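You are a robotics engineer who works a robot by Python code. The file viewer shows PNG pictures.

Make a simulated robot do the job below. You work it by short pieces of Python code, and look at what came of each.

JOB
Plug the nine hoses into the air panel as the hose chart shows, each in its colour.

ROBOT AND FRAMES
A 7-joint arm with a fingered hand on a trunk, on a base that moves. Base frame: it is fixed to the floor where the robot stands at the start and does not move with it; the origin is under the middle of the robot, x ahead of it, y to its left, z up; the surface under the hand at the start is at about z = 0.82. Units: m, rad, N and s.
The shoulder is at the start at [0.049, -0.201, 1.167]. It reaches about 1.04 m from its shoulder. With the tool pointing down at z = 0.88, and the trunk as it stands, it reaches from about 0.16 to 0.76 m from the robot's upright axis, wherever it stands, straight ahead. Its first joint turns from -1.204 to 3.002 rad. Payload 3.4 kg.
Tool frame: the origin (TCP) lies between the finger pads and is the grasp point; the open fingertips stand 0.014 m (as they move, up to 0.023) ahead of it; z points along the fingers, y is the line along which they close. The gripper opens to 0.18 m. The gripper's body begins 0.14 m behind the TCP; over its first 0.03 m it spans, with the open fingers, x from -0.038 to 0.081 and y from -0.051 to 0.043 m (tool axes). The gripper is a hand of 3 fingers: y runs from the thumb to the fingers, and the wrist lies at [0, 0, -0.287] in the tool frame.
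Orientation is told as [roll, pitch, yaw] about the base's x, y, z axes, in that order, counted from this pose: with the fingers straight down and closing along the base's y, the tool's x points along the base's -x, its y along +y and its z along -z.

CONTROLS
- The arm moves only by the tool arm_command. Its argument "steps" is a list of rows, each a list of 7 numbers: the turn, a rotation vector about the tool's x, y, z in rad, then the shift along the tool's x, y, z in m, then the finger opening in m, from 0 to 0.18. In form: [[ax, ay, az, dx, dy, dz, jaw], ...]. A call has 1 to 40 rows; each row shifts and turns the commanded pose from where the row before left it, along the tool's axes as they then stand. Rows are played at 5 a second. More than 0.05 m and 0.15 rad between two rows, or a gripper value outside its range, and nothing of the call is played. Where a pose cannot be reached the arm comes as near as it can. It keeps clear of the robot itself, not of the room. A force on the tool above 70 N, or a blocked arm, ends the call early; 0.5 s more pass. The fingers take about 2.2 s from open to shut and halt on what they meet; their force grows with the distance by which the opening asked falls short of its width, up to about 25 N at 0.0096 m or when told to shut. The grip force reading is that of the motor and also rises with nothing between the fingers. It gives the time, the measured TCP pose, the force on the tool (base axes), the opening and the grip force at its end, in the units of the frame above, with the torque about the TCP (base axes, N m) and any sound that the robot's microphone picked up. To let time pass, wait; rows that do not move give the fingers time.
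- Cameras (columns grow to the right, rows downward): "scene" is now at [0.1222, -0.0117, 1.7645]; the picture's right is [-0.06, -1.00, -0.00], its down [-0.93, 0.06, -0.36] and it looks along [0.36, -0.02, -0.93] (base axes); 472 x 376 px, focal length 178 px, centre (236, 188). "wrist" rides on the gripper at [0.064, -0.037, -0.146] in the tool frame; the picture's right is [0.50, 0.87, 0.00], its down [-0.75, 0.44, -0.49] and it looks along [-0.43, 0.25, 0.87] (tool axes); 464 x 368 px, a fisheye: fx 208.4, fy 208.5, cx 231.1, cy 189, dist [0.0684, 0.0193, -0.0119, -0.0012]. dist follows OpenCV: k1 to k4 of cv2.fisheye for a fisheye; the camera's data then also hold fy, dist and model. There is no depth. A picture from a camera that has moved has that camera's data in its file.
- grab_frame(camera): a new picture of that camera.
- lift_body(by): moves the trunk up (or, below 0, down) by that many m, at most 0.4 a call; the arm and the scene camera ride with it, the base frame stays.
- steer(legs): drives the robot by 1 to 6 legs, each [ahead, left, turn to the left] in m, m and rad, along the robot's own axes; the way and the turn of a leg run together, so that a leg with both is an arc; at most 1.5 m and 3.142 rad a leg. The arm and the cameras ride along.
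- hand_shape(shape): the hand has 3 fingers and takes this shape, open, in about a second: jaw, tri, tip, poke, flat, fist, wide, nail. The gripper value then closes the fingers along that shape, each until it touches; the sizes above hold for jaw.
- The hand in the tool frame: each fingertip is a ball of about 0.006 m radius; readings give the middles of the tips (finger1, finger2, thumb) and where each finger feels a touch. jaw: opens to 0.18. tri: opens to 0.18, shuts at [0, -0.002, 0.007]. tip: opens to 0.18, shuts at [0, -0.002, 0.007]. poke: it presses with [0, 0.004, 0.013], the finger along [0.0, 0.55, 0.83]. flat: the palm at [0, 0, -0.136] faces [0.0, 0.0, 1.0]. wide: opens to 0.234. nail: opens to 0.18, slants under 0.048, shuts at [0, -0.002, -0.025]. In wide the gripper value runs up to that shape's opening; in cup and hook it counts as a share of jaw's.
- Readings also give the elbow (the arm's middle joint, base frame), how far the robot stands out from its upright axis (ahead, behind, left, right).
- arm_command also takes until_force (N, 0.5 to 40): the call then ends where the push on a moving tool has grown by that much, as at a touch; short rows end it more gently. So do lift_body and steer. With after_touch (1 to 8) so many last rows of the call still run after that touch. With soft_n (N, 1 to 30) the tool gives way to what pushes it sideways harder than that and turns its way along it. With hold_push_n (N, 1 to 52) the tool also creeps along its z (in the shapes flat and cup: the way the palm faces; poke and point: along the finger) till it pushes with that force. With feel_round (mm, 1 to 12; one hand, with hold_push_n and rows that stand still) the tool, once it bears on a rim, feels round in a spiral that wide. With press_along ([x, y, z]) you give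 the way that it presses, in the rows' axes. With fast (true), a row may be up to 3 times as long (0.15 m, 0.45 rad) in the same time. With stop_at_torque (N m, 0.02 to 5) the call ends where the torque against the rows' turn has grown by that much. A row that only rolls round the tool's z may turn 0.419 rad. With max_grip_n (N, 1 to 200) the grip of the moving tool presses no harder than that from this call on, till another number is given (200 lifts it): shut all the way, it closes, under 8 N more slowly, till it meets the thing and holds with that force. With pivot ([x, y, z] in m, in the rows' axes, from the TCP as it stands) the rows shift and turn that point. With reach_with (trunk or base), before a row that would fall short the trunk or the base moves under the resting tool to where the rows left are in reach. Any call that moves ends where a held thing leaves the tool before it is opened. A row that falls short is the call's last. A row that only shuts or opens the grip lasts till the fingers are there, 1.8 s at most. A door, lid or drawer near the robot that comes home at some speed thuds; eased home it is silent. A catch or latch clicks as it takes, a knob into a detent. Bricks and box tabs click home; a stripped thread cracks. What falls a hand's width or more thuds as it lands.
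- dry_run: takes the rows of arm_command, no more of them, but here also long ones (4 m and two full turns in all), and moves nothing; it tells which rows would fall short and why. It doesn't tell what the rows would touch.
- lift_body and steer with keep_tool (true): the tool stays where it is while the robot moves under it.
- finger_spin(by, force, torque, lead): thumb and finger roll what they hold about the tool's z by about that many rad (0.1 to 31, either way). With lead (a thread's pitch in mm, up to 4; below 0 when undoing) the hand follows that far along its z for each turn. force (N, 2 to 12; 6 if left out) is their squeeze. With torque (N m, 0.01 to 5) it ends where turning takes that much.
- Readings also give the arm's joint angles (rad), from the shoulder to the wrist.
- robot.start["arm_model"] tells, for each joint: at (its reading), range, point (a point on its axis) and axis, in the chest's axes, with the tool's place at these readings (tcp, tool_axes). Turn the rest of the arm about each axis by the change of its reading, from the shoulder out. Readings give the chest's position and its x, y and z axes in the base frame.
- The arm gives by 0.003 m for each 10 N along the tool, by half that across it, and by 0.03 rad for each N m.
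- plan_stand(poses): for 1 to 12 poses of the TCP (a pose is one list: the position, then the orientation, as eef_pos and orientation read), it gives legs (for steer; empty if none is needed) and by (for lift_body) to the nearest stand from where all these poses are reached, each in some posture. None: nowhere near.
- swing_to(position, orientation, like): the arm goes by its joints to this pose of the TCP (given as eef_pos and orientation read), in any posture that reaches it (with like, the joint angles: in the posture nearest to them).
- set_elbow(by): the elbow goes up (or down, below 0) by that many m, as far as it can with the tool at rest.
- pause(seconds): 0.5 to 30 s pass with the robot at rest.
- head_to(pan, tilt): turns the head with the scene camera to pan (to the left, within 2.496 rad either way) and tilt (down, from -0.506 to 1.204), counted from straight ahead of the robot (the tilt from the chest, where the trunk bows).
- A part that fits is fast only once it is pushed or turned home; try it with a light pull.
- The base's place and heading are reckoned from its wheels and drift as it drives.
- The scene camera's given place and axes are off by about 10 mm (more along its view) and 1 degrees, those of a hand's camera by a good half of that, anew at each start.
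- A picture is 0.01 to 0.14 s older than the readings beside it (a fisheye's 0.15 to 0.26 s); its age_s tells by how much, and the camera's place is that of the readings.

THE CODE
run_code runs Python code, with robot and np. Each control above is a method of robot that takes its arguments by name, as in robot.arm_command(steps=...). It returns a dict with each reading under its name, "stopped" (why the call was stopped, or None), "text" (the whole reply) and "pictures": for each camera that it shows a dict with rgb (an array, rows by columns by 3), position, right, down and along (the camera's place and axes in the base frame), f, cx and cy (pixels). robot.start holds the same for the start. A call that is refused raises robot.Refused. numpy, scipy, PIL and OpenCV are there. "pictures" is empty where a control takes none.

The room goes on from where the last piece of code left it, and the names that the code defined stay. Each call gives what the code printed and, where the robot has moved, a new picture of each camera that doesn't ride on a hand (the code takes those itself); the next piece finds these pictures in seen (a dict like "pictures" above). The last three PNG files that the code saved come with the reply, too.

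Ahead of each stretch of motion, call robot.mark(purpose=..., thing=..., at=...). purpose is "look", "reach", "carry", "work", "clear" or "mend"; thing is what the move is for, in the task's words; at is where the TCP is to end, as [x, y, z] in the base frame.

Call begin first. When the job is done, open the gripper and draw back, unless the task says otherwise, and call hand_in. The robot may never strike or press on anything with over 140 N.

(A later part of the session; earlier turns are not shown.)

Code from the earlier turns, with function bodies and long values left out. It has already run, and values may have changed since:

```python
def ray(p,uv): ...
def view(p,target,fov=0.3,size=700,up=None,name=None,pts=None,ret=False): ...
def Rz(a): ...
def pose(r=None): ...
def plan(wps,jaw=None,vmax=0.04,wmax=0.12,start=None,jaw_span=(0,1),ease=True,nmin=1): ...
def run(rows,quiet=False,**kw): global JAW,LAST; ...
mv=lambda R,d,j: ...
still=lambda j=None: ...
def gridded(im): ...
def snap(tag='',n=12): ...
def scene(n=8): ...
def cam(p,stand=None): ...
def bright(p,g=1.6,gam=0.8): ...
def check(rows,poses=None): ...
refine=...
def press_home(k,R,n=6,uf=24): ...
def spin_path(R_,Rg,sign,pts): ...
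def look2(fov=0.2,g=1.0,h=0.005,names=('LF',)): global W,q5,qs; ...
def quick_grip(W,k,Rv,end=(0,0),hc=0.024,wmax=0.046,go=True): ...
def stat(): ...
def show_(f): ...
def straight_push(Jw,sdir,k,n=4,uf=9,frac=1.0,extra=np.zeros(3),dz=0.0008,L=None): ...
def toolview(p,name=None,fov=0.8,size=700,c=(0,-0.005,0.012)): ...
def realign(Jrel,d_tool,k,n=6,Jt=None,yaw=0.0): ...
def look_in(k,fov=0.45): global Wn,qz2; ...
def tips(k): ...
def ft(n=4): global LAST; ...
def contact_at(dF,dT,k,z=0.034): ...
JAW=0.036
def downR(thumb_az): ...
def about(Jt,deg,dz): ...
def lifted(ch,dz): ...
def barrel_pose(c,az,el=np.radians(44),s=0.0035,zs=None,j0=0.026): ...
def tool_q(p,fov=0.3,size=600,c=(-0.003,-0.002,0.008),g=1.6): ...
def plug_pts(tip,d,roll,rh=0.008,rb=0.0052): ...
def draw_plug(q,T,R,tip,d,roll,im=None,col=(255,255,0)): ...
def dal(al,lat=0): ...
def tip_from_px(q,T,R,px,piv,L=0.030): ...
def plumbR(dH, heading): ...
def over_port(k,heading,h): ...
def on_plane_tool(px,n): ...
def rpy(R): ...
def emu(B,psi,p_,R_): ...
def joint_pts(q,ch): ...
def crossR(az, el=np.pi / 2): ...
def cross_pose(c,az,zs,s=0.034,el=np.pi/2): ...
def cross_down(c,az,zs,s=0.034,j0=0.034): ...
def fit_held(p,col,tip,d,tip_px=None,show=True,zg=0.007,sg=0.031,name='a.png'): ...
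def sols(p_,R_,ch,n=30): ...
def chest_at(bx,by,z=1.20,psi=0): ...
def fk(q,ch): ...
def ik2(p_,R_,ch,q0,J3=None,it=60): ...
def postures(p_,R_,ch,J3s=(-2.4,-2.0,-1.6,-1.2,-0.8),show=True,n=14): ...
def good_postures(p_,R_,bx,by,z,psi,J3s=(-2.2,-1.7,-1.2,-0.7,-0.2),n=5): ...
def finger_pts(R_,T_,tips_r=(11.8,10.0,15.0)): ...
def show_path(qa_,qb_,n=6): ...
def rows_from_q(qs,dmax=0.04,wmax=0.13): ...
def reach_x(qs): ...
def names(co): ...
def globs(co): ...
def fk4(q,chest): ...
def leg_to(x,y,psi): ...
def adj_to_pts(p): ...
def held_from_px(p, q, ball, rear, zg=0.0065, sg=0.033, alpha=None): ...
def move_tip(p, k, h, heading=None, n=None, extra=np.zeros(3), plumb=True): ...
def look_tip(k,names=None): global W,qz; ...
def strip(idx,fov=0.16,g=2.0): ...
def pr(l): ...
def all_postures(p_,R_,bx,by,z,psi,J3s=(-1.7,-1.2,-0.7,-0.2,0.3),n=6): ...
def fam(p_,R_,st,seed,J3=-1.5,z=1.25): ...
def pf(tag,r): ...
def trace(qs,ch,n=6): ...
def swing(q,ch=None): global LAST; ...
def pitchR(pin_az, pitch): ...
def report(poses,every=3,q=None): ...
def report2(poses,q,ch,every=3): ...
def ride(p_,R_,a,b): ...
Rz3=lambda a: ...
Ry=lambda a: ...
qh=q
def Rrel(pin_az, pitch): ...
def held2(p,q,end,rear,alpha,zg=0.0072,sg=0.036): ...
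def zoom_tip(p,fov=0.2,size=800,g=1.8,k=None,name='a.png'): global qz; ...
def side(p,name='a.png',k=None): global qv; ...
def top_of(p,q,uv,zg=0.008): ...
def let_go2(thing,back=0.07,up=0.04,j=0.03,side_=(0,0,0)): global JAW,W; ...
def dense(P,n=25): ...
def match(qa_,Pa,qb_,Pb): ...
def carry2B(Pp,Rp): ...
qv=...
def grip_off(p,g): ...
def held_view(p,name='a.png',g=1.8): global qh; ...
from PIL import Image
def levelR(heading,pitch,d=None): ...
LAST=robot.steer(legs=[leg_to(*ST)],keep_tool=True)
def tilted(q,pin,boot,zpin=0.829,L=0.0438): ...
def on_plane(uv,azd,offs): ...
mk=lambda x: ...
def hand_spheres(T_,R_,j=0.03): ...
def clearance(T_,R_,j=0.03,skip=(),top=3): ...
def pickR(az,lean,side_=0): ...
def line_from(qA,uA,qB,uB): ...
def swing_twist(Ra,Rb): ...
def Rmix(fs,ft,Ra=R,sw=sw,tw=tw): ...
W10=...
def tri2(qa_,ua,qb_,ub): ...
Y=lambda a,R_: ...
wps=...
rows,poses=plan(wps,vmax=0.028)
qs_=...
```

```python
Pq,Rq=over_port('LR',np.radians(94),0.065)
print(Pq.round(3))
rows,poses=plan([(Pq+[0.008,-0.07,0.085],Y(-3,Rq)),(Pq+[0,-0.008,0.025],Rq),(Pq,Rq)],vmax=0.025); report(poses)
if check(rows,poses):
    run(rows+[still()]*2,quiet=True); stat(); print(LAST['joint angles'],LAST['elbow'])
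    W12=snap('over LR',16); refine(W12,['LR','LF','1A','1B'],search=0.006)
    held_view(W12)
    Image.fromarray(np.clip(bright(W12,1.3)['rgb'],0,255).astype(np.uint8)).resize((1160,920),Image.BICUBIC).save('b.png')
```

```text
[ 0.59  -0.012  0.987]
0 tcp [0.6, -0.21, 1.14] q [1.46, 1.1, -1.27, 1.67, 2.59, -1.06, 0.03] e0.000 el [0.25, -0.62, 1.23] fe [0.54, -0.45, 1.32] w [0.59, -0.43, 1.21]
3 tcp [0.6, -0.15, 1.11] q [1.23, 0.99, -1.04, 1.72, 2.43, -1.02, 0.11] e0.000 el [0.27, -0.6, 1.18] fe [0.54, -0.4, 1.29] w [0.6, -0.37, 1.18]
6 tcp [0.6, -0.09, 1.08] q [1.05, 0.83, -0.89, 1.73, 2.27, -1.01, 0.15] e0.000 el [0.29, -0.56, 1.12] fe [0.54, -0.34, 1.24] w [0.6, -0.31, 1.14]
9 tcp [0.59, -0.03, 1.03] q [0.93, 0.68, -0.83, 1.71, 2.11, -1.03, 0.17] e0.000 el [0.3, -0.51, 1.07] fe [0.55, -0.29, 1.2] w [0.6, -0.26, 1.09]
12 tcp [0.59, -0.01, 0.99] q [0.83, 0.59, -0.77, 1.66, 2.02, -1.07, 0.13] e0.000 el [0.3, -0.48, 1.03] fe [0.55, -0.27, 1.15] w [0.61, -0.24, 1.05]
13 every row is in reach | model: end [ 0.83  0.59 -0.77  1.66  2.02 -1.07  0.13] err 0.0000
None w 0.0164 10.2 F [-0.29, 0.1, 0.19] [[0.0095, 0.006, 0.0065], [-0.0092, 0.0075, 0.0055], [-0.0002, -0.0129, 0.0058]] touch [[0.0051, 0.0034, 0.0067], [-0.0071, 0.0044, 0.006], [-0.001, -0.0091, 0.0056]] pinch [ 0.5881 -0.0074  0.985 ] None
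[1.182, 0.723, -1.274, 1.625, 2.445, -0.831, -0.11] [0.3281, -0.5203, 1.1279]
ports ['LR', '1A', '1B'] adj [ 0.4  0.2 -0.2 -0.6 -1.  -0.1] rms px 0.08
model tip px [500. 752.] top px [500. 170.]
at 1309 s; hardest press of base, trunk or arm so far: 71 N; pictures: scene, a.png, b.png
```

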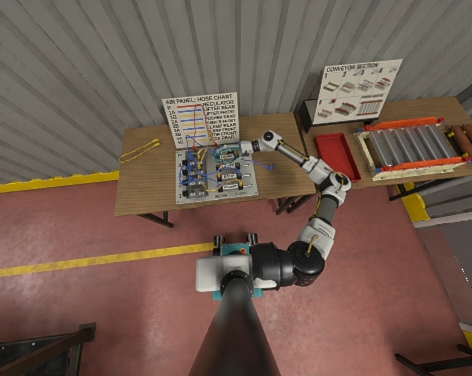

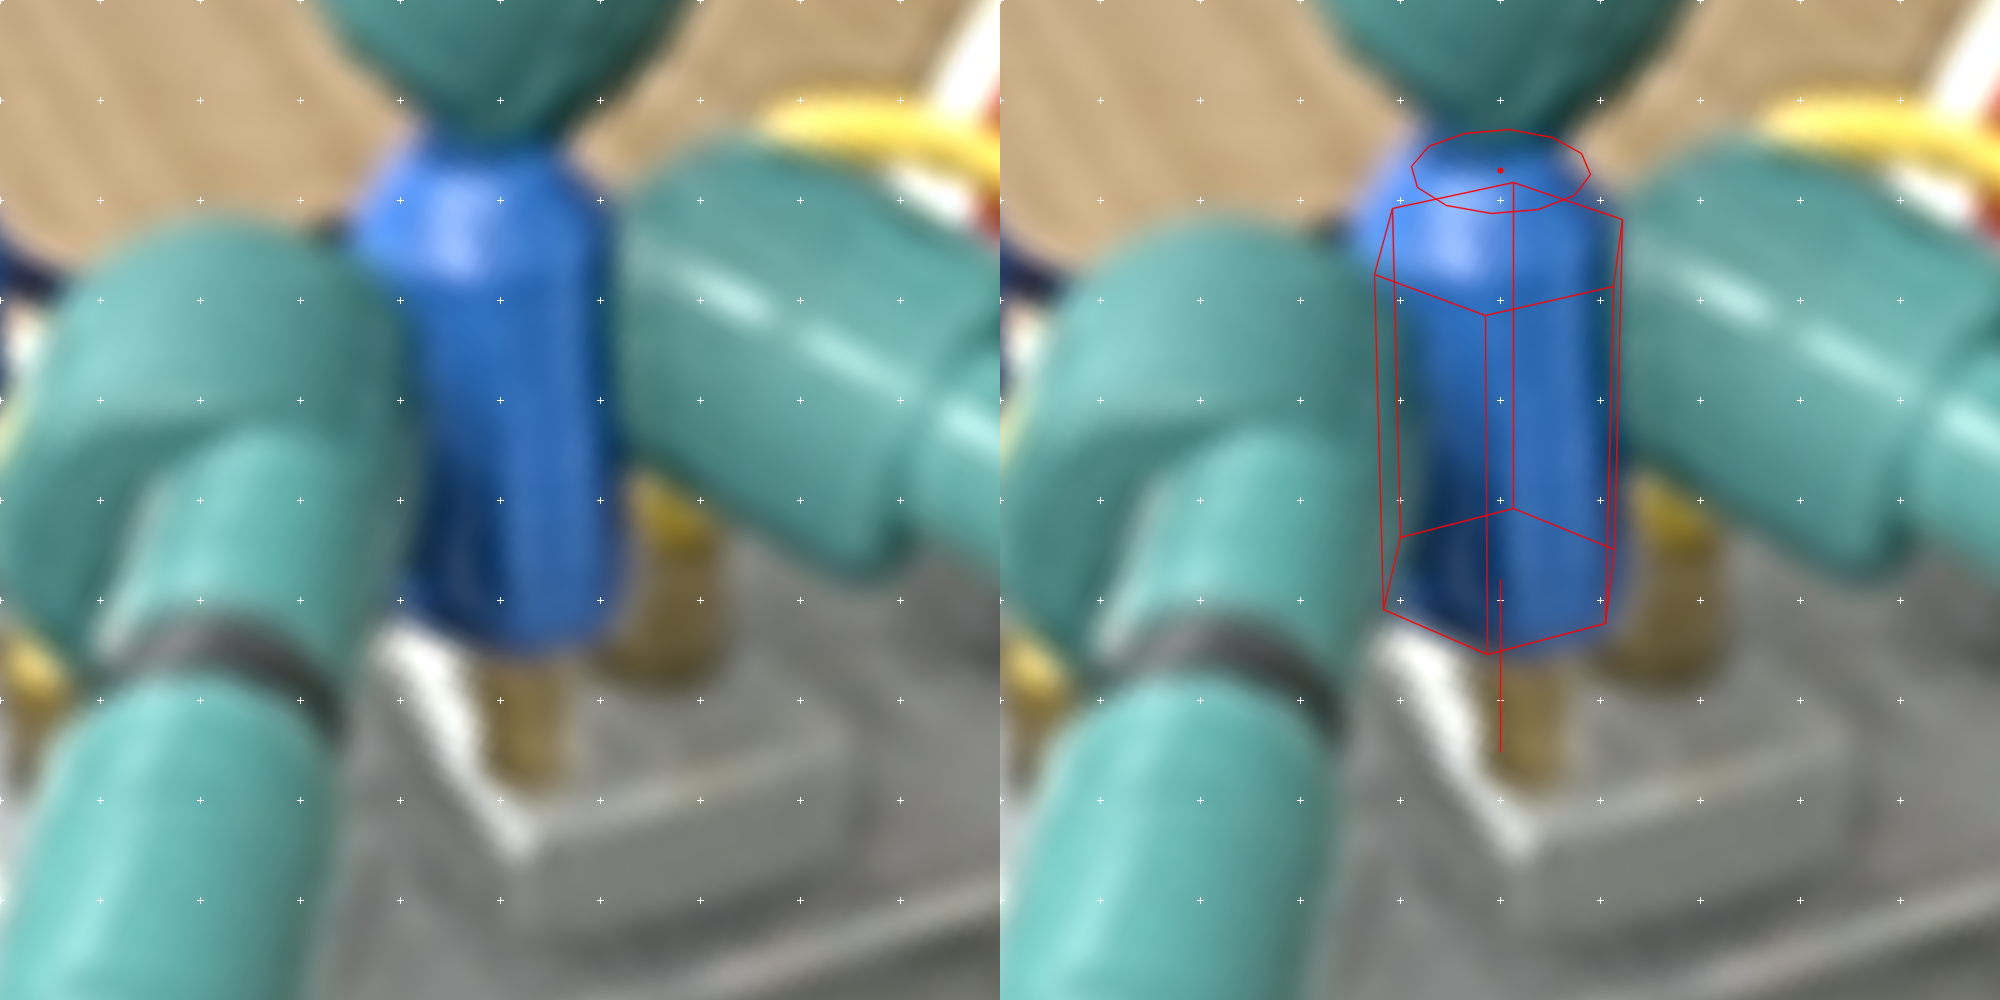

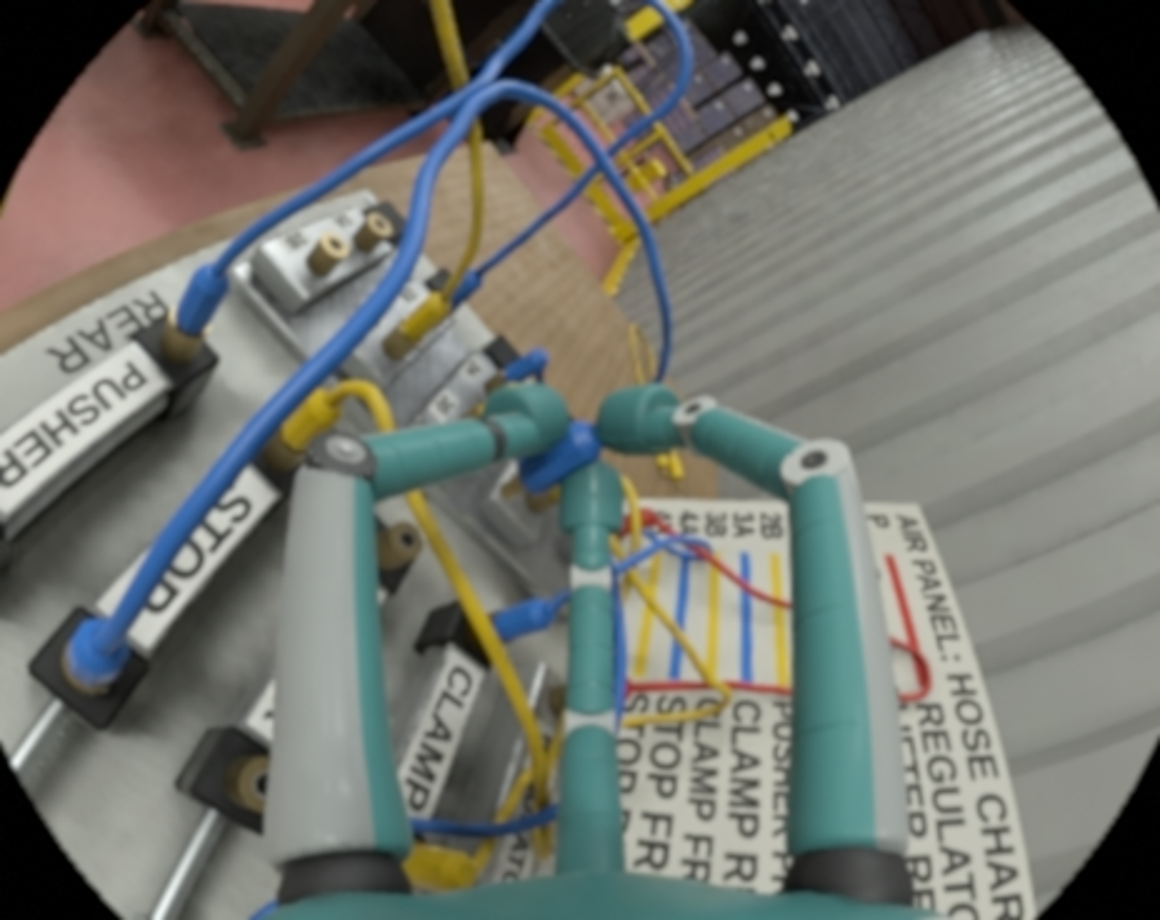

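```python
for al in (72,78): held2(W12,qh,(530,765),(480,165),al,zg=0.006,sg=0.032)
tipH,dH=held2(W12,qh,(530,765),(480,165),75,zg=0.006,sg=0.032)
rows,Tn,Rn=move_tip(W12,'LR',0.012,heading=np.radians(94))
rows,poses=plan([(Tn,Rn)],vmax=0.012,wmax=0.05)
print(clearance(Tn-[0,0,0.025],Rn,0.013,skip=('LR',)))
if check(rows,poses):
    run(rows+[still()]*2,quiet=True,until_force=5); stat()
    W13=snap('over LR',16); refine(W13,['LR','LF','1A','1B'],search=0.004)
    side(W13)
    Image.fromarray(np.clip(bright(W13,1.3)['rgb'],0,255).astype(np.uint8)).resize((1160,920),Image.BICUBIC).save('b.png')
```

```text
tip [-36.9 -13.1  15.9] az -163.5 len 47.5 tip-port [ 2.4 -0.3 63.9] dir [ 0.093  0.064 -0.994]
tip [-34.9 -13.7  12.7] az -160.9 len 43.7 tip-port [ 1.4 -3.1 66.3] dir [ 0.06  -0.044 -0.997]
tip [-35.9 -13.4  14.3] az -162.1 len 45.4 tip-port [ 1.9 -1.7 65.1] dir [ 0.076  0.01  -0.997]
[(13.7, 'SF', 'thp'), (15.1, 'CF', 'f2p'), (16.7, 'cylC', 'f2d')]
7 every row is in reach | model: end [ 0.84  0.6  -0.88  1.58  2.1  -1.01  0.07] err 0.0000
None w 0.0164 10.5 F [0.02, 0.21, 1.04] [[0.0084, 0.0053, 0.0053], [-0.0073, 0.0099, 0.0055], [-0.0002, -0.0129, 0.0058]] touch [[0.005, 0.004, 0.0058], [-0.0064, 0.0051, 0.0057], [-0.0006, -0.0093, 0.0058]] pinch [ 0.5888 -0.0064  0.9322] None
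ports ['LR', '1A', '1B'] adj [ 1.   0.3  0.2 -0.2 -1.2 -0.6] rms px 0.2
hole px [450. 608.] per mm [[9.6, -2.2], [-3.2, -6.6], [0.0, -7.5]]
at 1313 s; hardest press of base, trunk or arm so far: 71 N; pictures: scene, a.png, b.png
```

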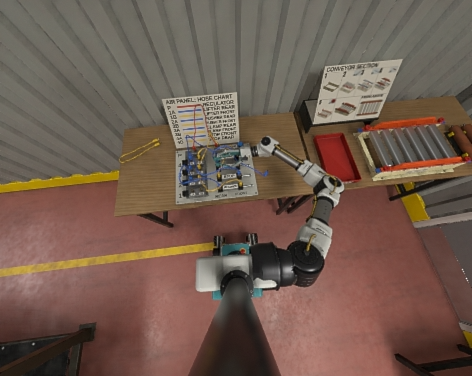

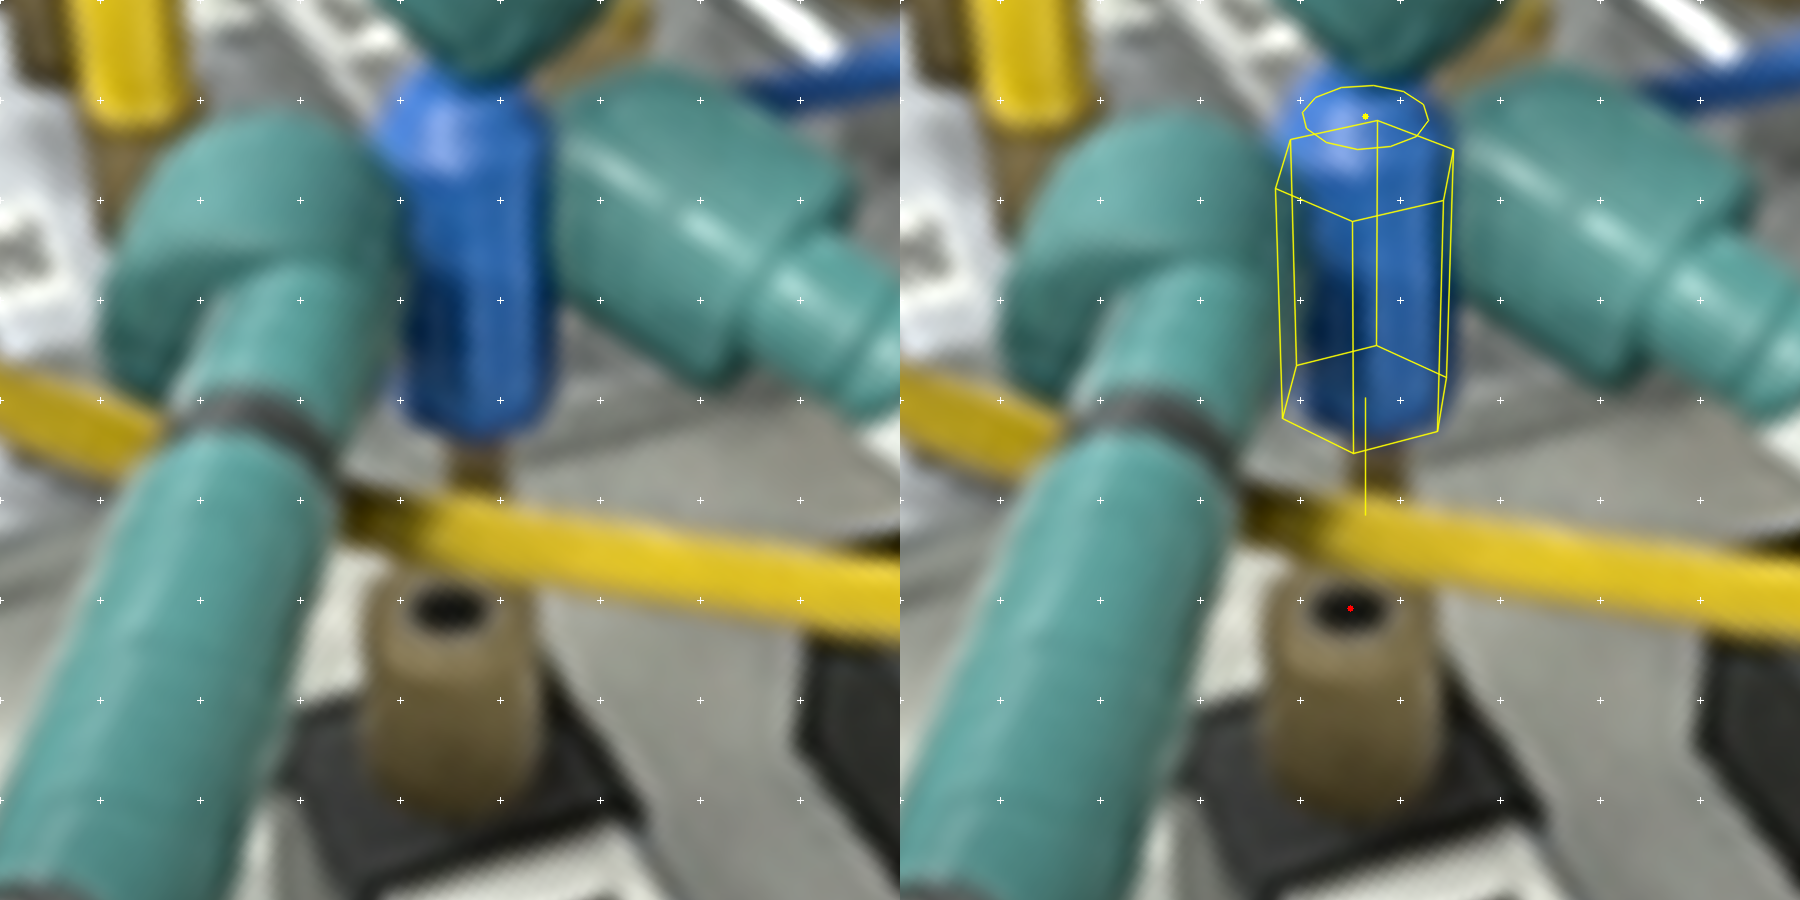

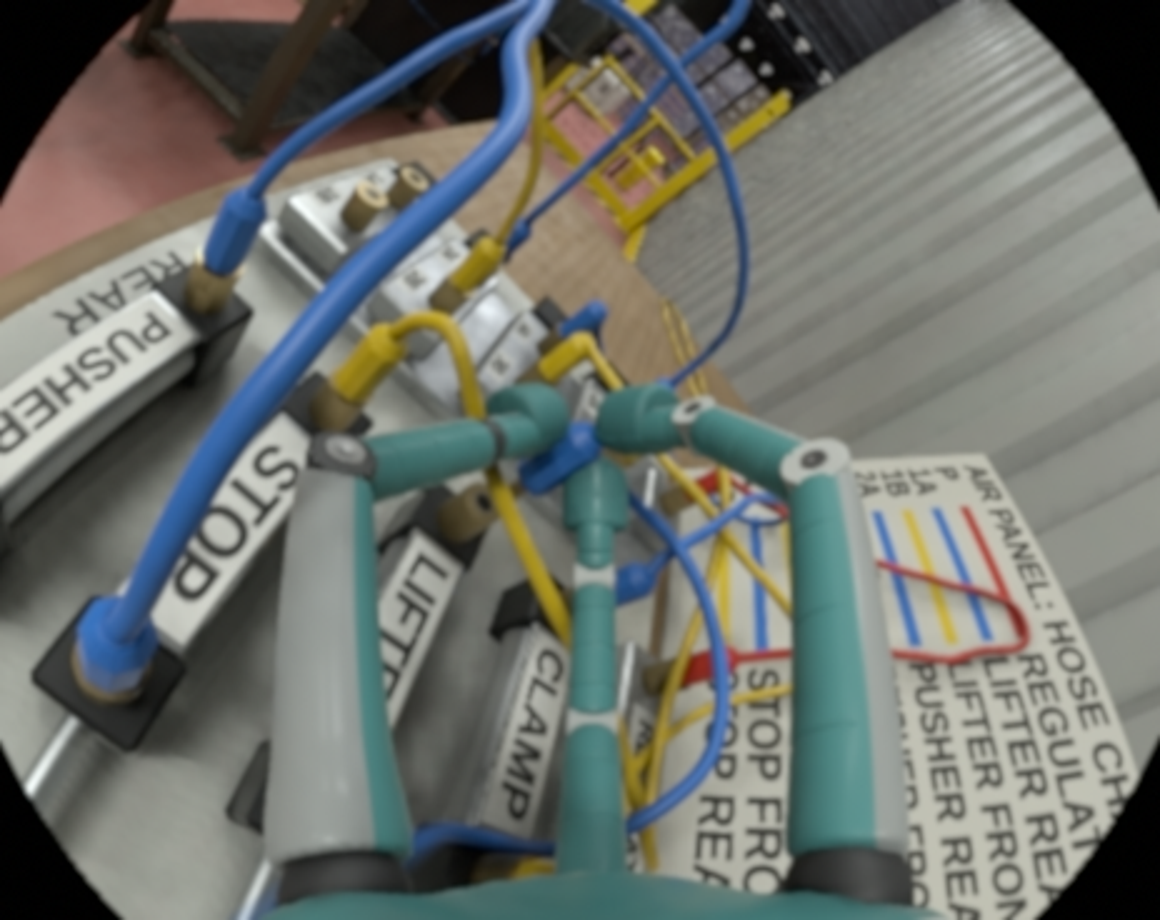

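```python
for al in (74,80): held2(W13,qv,(483,505),(463,100),al,zg=0.006,sg=0.031)
tipH,dH=held2(W13,qv,(483,505),(463,100),77,zg=0.006,sg=0.031)
rows,Tn,Rn=move_tip(W13,'LR',0.003,heading=np.radians(94))
print((Tn-pose()[0]).round(4))
if check(rows):
    run(rows+[still()]*2,quiet=True,until_force=3); stat()
    W14=snap('at LR',16); refine(W14,['LR','LF','1A','1B'],search=0.003)
    side(W14)
```

```text
tip [-36.2 -11.4  14.5] az -165.4 len 44.6 tip-port [ 3.2 -0.3 12.7] dir [ 0.057  0.023 -0.998]
tip [-34.3 -11.9  11.4] az -162.9 len 41.2 tip-port [ 2.2 -3.  15.2] dir [ 0.023 -0.085 -0.996]
tip [-35.3 -11.6  13. ] az -164.1 len 42.8 tip-port [ 2.7 -1.6 13.9] dir [ 0.04  -0.031 -0.999]
[-0.0012  0.0004 -0.0111]
2 every row is in reach
None w 0.0158 10.0 F [0.1, -0.39, 1.21] [[0.0084, 0.0053, 0.0053], [-0.0073, 0.0099, 0.0055], [0.0003, -0.0119, 0.0059]] touch [[0.0045, 0.004, 0.0058], [-0.0051, 0.0057, 0.0049], [-0.0014, -0.0091, 0.006]] pinch [ 0.5888 -0.0062  0.9207] None
ports ['LR', '1B'] adj [-1.3  1.4 -1.7  0.1  1.1 -1. ] rms px 0.83
hole px [450. 625.] per mm [[10.1, -2.2], [-3.4, -6.4], [0.0, -8.3]]
at 1318 s; hardest press of base, trunk or arm so far: 71 N; pictures: scene, a.png
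```

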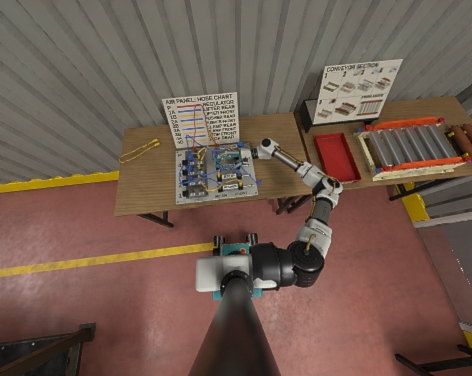

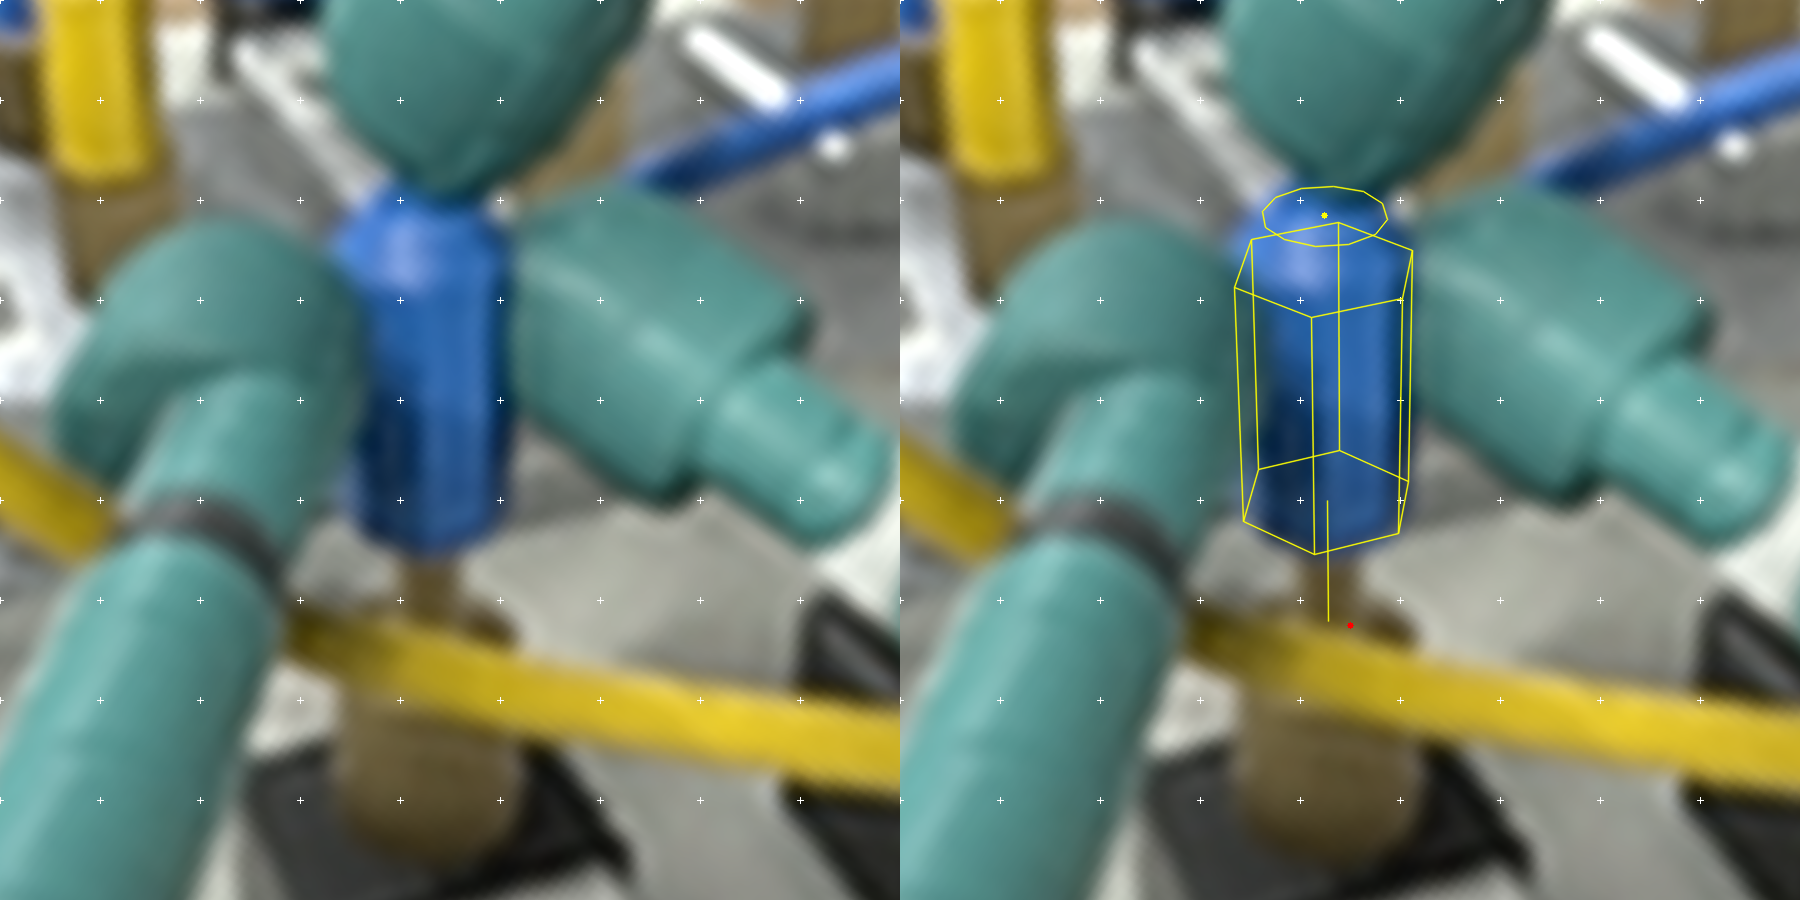

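```python
W14['adj']=W13['adj']
robot.mark(purpose='work',thing='blue hose plug into LIFTER REAR',at=[float(v) for v in pose()[0]-[0,0,0.0165]])
T0_,R=pose()
run([mv(R,[0,0,-0.0015],JAW)]*6+[still()]*2,quiet=True,until_force=2.5); stat(); print('went',((pose()[0]-T0_)*1000).round(1))
W15=snap('at LR',16); W15['adj']=W13['adj']; side(W15)
```

```text
stopped in row 7: the force on the tool changed by as much as was asked; the commanded pose now lies on the row's line, as far along as the tool got w 0.0159 10.7 F [0.7, -0.4, 1.5] [[0.0083, 0.006, 0.0048], [-0.0061, 0.0092, 0.0048], [0.0003, -0.0119, 0.0059]] touch [[0.0053, 0.0036, 0.0059], [-0.0046, 0.0049, 0.005], [-0.0015, -0.0093, 0.0058]] pinch [ 0.5893 -0.0056  0.9153] None
went [ 0.5  0.6 -5.4]
hole px [450. 629.] per mm [[10.3, -2.1], [-3.3, -6.5], [0.0, -8.4]]
at 1320 s; hardest press of base, trunk or arm so far: 71 N; pictures: scene, a.png
```

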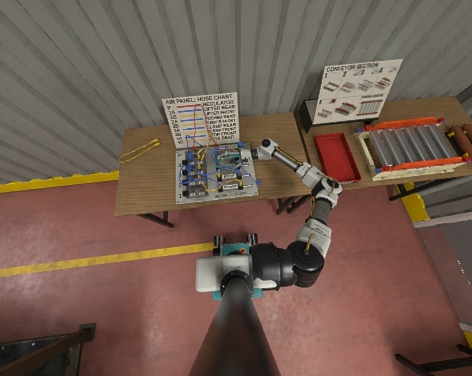

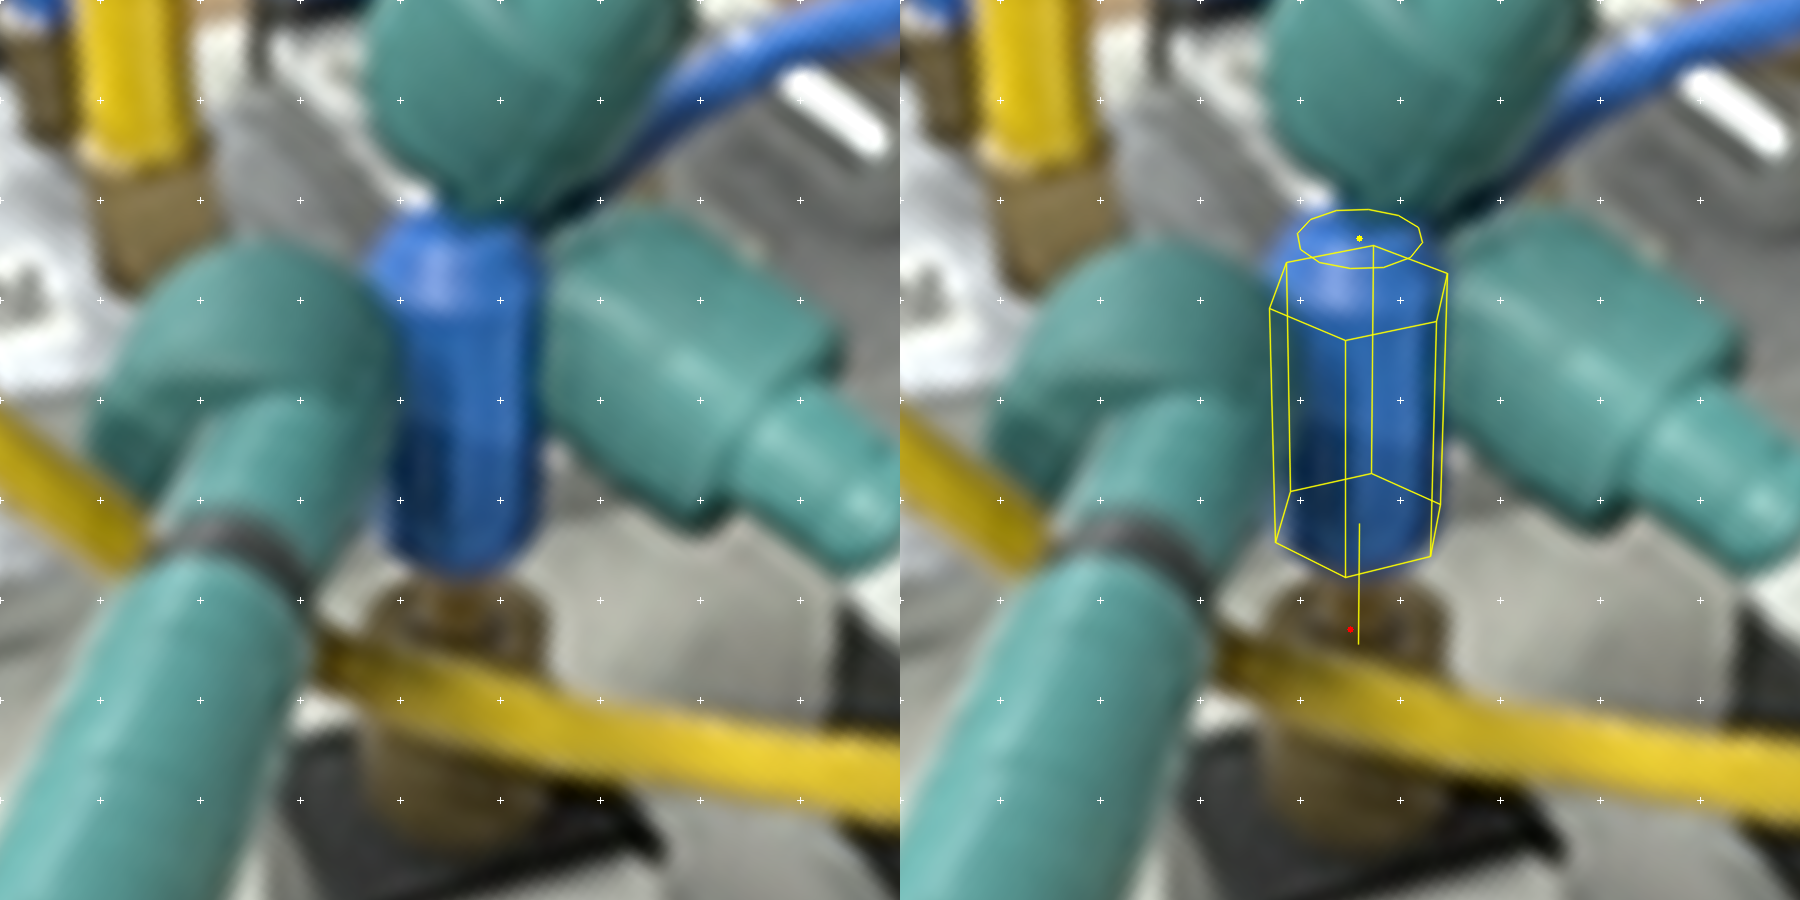

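```python
W15=snap('at LR',32); W15['adj']=W13['adj']; zoom_tip(W15,g=2.4)
```

```text
hole px [400. 530.] per mm [[19.4, -3.9], [-6.1, -12.2], [0.0, -15.8]] ray [ 0.24  0.76 -0.61]
at 1320 s; hardest press of base, trunk or arm so far: 71 N; pictures: a.png
```

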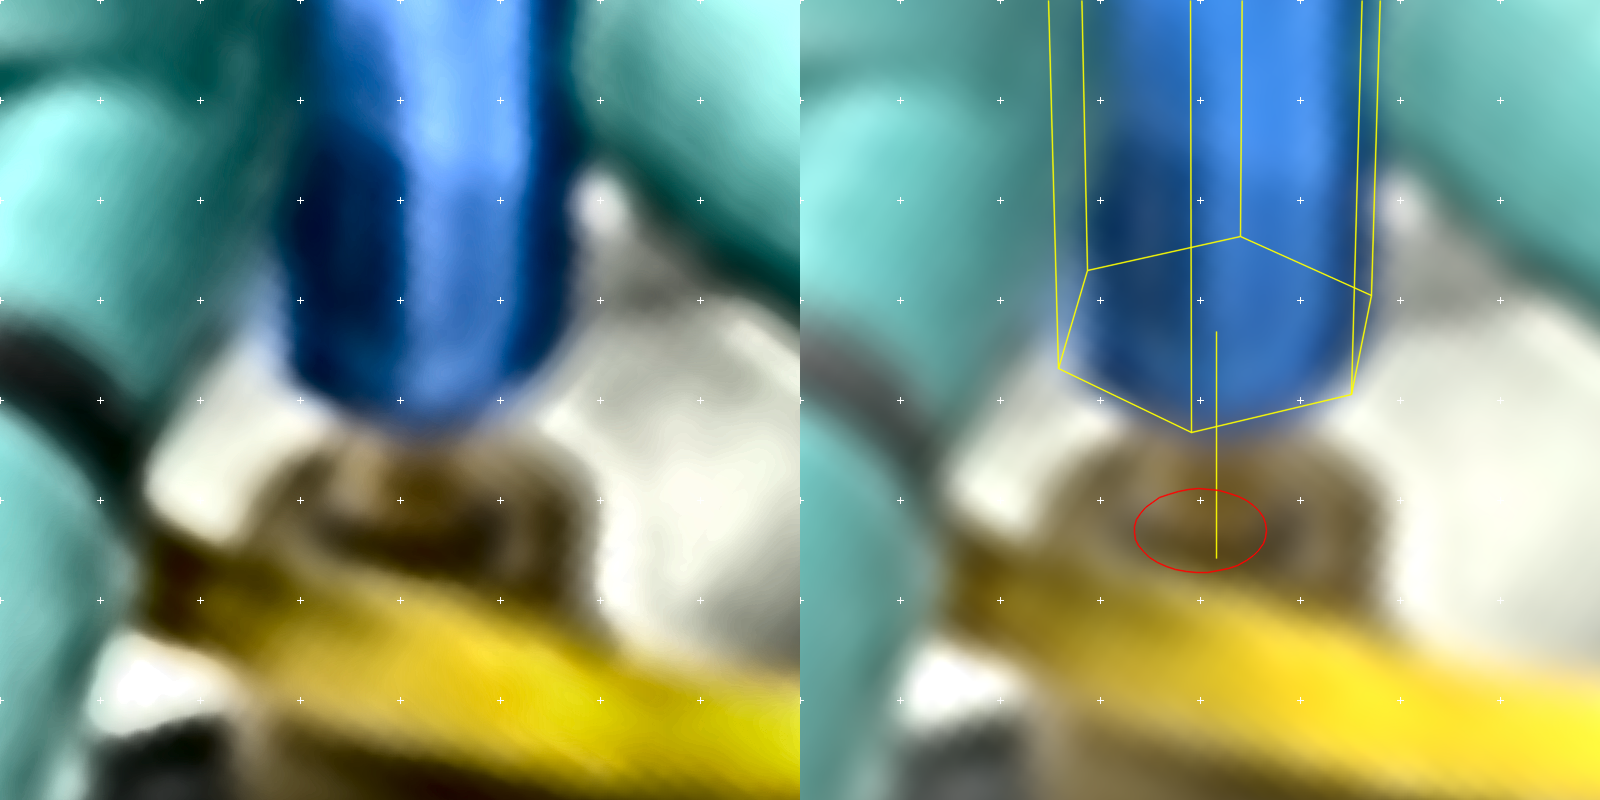

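```python
T1_,R=pose()
run([mv(R,[0,0,-0.0015],JAW)]*4+[still()]*2,quiet=True,until_force=5); stat(); print('went',((pose()[0]-T1_)*1000).round(1))
W16=snap('at LR',16); W16['adj']=W13['adj']; side(W16)
```

```text
stopped in row 5: the force on the tool changed by as much as was asked; the commanded pose now lies on the row's line, as far along as the tool got w 0.0159 9.8 F [-0.7, 0.9, 2.2] [[0.0083, 0.006, 0.0048], [-0.0061, 0.0092, 0.0048], [0.0003, -0.0119, 0.0059]] touch [[0.0039, 0.0054, 0.0067], [-0.005, 0.0055, 0.0056], [-0.0005, -0.0096, 0.0063]] pinch [ 0.5898 -0.0055  0.9149] None
went [ 0.5  0.  -0.4]
hole px [450. 629.] per mm [[10.3, -2.1], [-3.2, -6.5], [0.0, -8.5]]
at 1321 s; hardest press of base, trunk or arm so far: 71 N; pictures: scene, a.png
```

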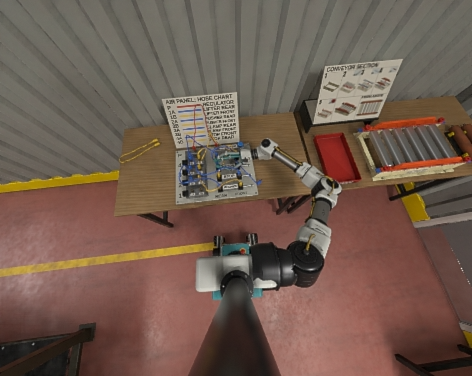

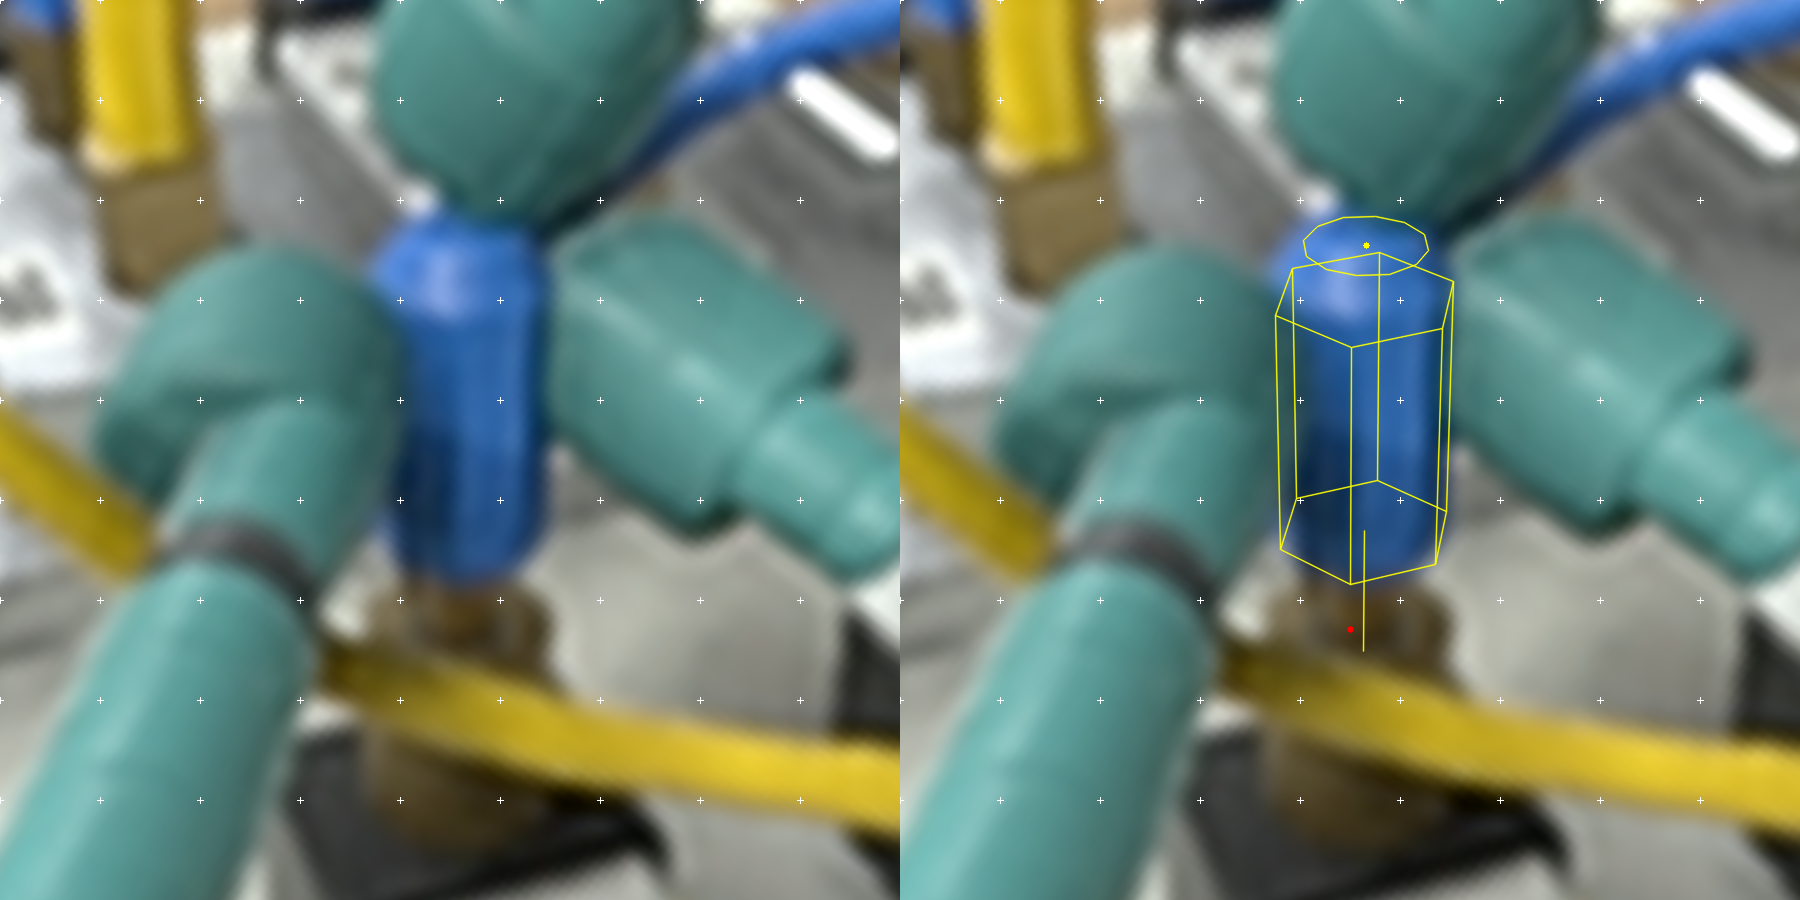

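```python
grip_off(W16,[-0.0028,-0.002,0.006])
for v in (W13,W14,W15): grip_off(v,[-0.0028,-0.002,0.006])
top_of(W16,qv,(465,232),zg=0.003)
```

```text
grip-port [ 1.8  1.2 31.4]
grip-port [ 1.7  0.3 48.4]
grip-port [ 0.8  0.5 37. ]
grip-port [ 1.4  1.6 32. ]
top in hand [6.2 0.1 3. ] top-port [ 1.4  0.3 41. ]
at 1321 s; hardest press of base, trunk or arm so far: 71 N; pictures: none, as the robot has not moved
```

```python
T1_,R=pose()
JAW=0.006
rows=[mv(R,[-0.0004,-0.0003,-0.001],JAW)]*2+[mv(R,[0,0,-0.0015],JAW)]*9+[still()]*2
run(rows,quiet=True,max_grip_n=15,until_force=17); stat(); print('went',((pose()[0]-T1_)*1000).round(1),LAST.get('heard'))
W17=snap('at LR',16); W17['adj']=W13['adj']; side(W17)
```

```text
None w 0.0158 15.1 F [-2.76, -1.21, 17.58] [[0.0097, 0.0063, 0.0055], [-0.0045, 0.009, 0.0052], [0.0003, -0.0119, 0.0059]] touch [[0.007, 0.0052, 0.0049], [-0.0034, 0.0059, 0.0052], [-0.001, -0.0088, 0.0062]] pinch [ 0.5883 -0.0056  0.9078] None
went [-1.5 -0.1 -7.1] None
hole px [450. 638.] per mm [[10.5, -2.0], [-3.3, -6.3], [0.0, -8.9]]
at 1324 s; hardest press of base, trunk or arm so far: 71 N; pictures: scene, a.png
```

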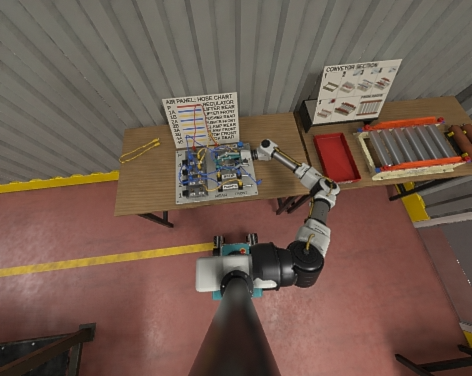

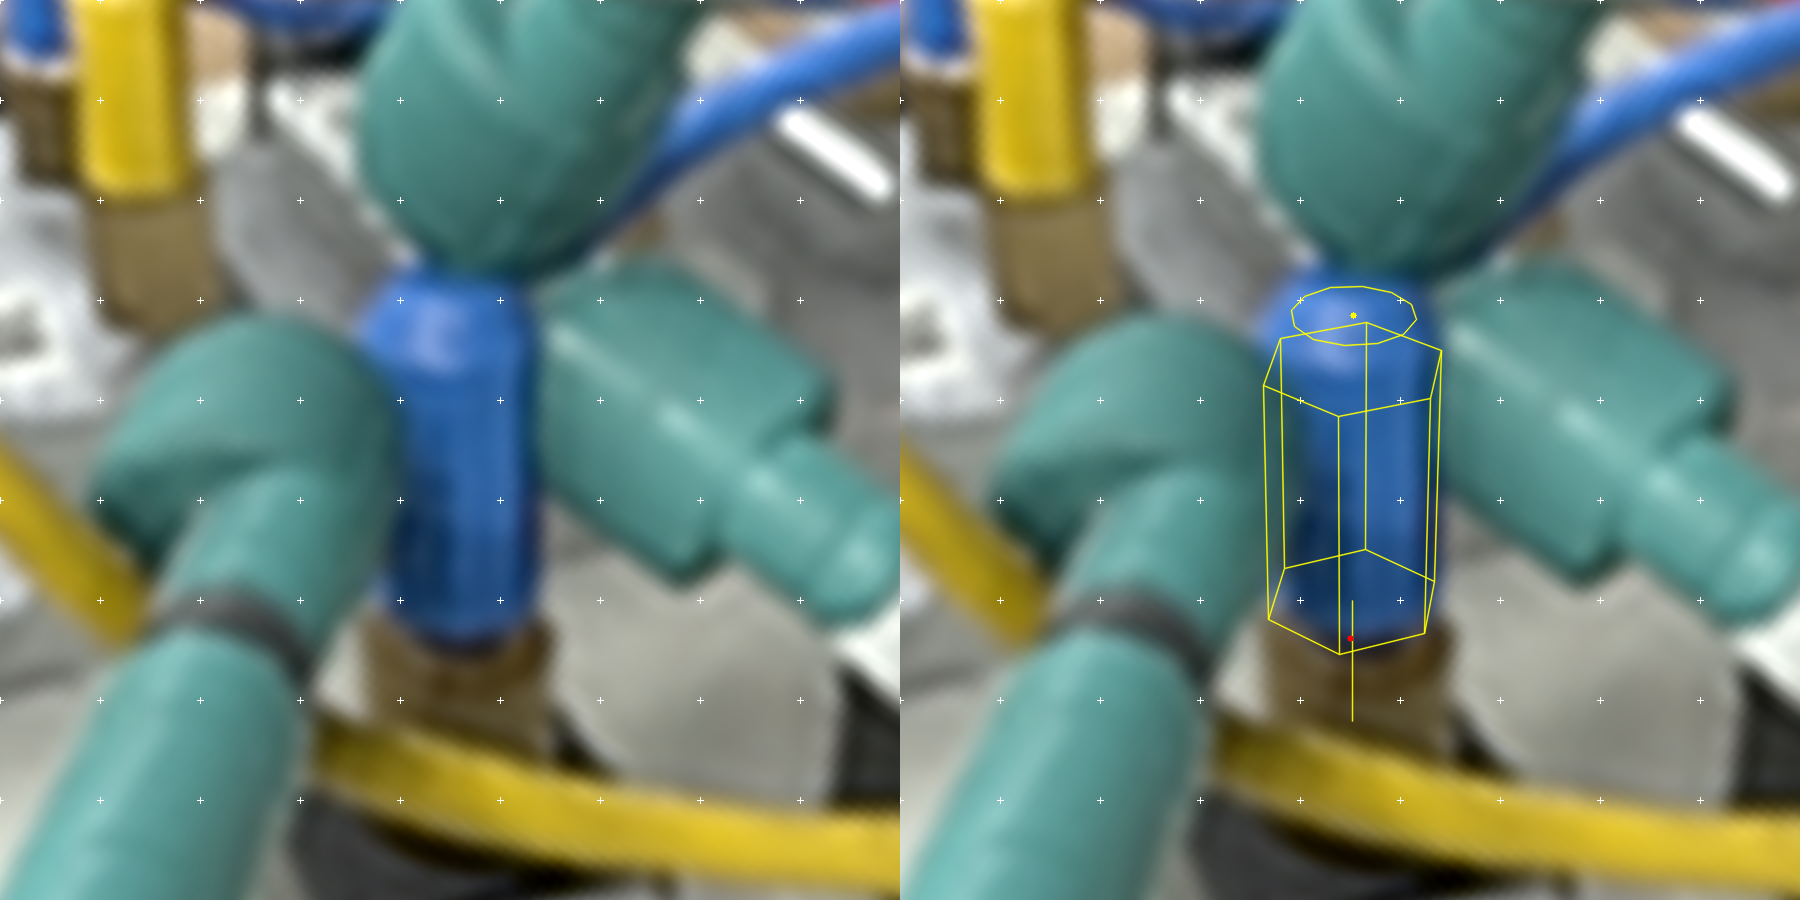

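```python
T1_,R=pose()
rows=[mv(R,[-0.0002,-0.0001,-0.001],JAW)]*4+[still()]*2
run(rows,quiet=True,max_grip_n=19,until_force=7); stat(); print('went',((pose()[0]-T1_)*1000).round(1),LAST.get('heard'))
W17=snap('at LR',16); W17['adj']=W13['adj']; side(W17)
```

```text
None w 0.0165 18.9 F [-2.46, -1.23, 22.38] [[0.0111, 0.0054, 0.0058], [-0.0022, 0.0099, 0.0043], [-0.0002, -0.0109, 0.006]] touch [[0.0074, 0.0051, 0.0071], [-0.0009, 0.0075, 0.0038], [-0.0012, -0.0084, 0.006]] pinch [ 0.5865 -0.0048  0.9066] None
went [-1.8  0.8 -1.3] None
hole px [450. 641.] per mm [[10.5, -2.1], [-3.5, -6.2], [0.0, -9.1]]
at 1325 s; hardest press of base, trunk or arm so far: 71 N; pictures: scene, a.png
```

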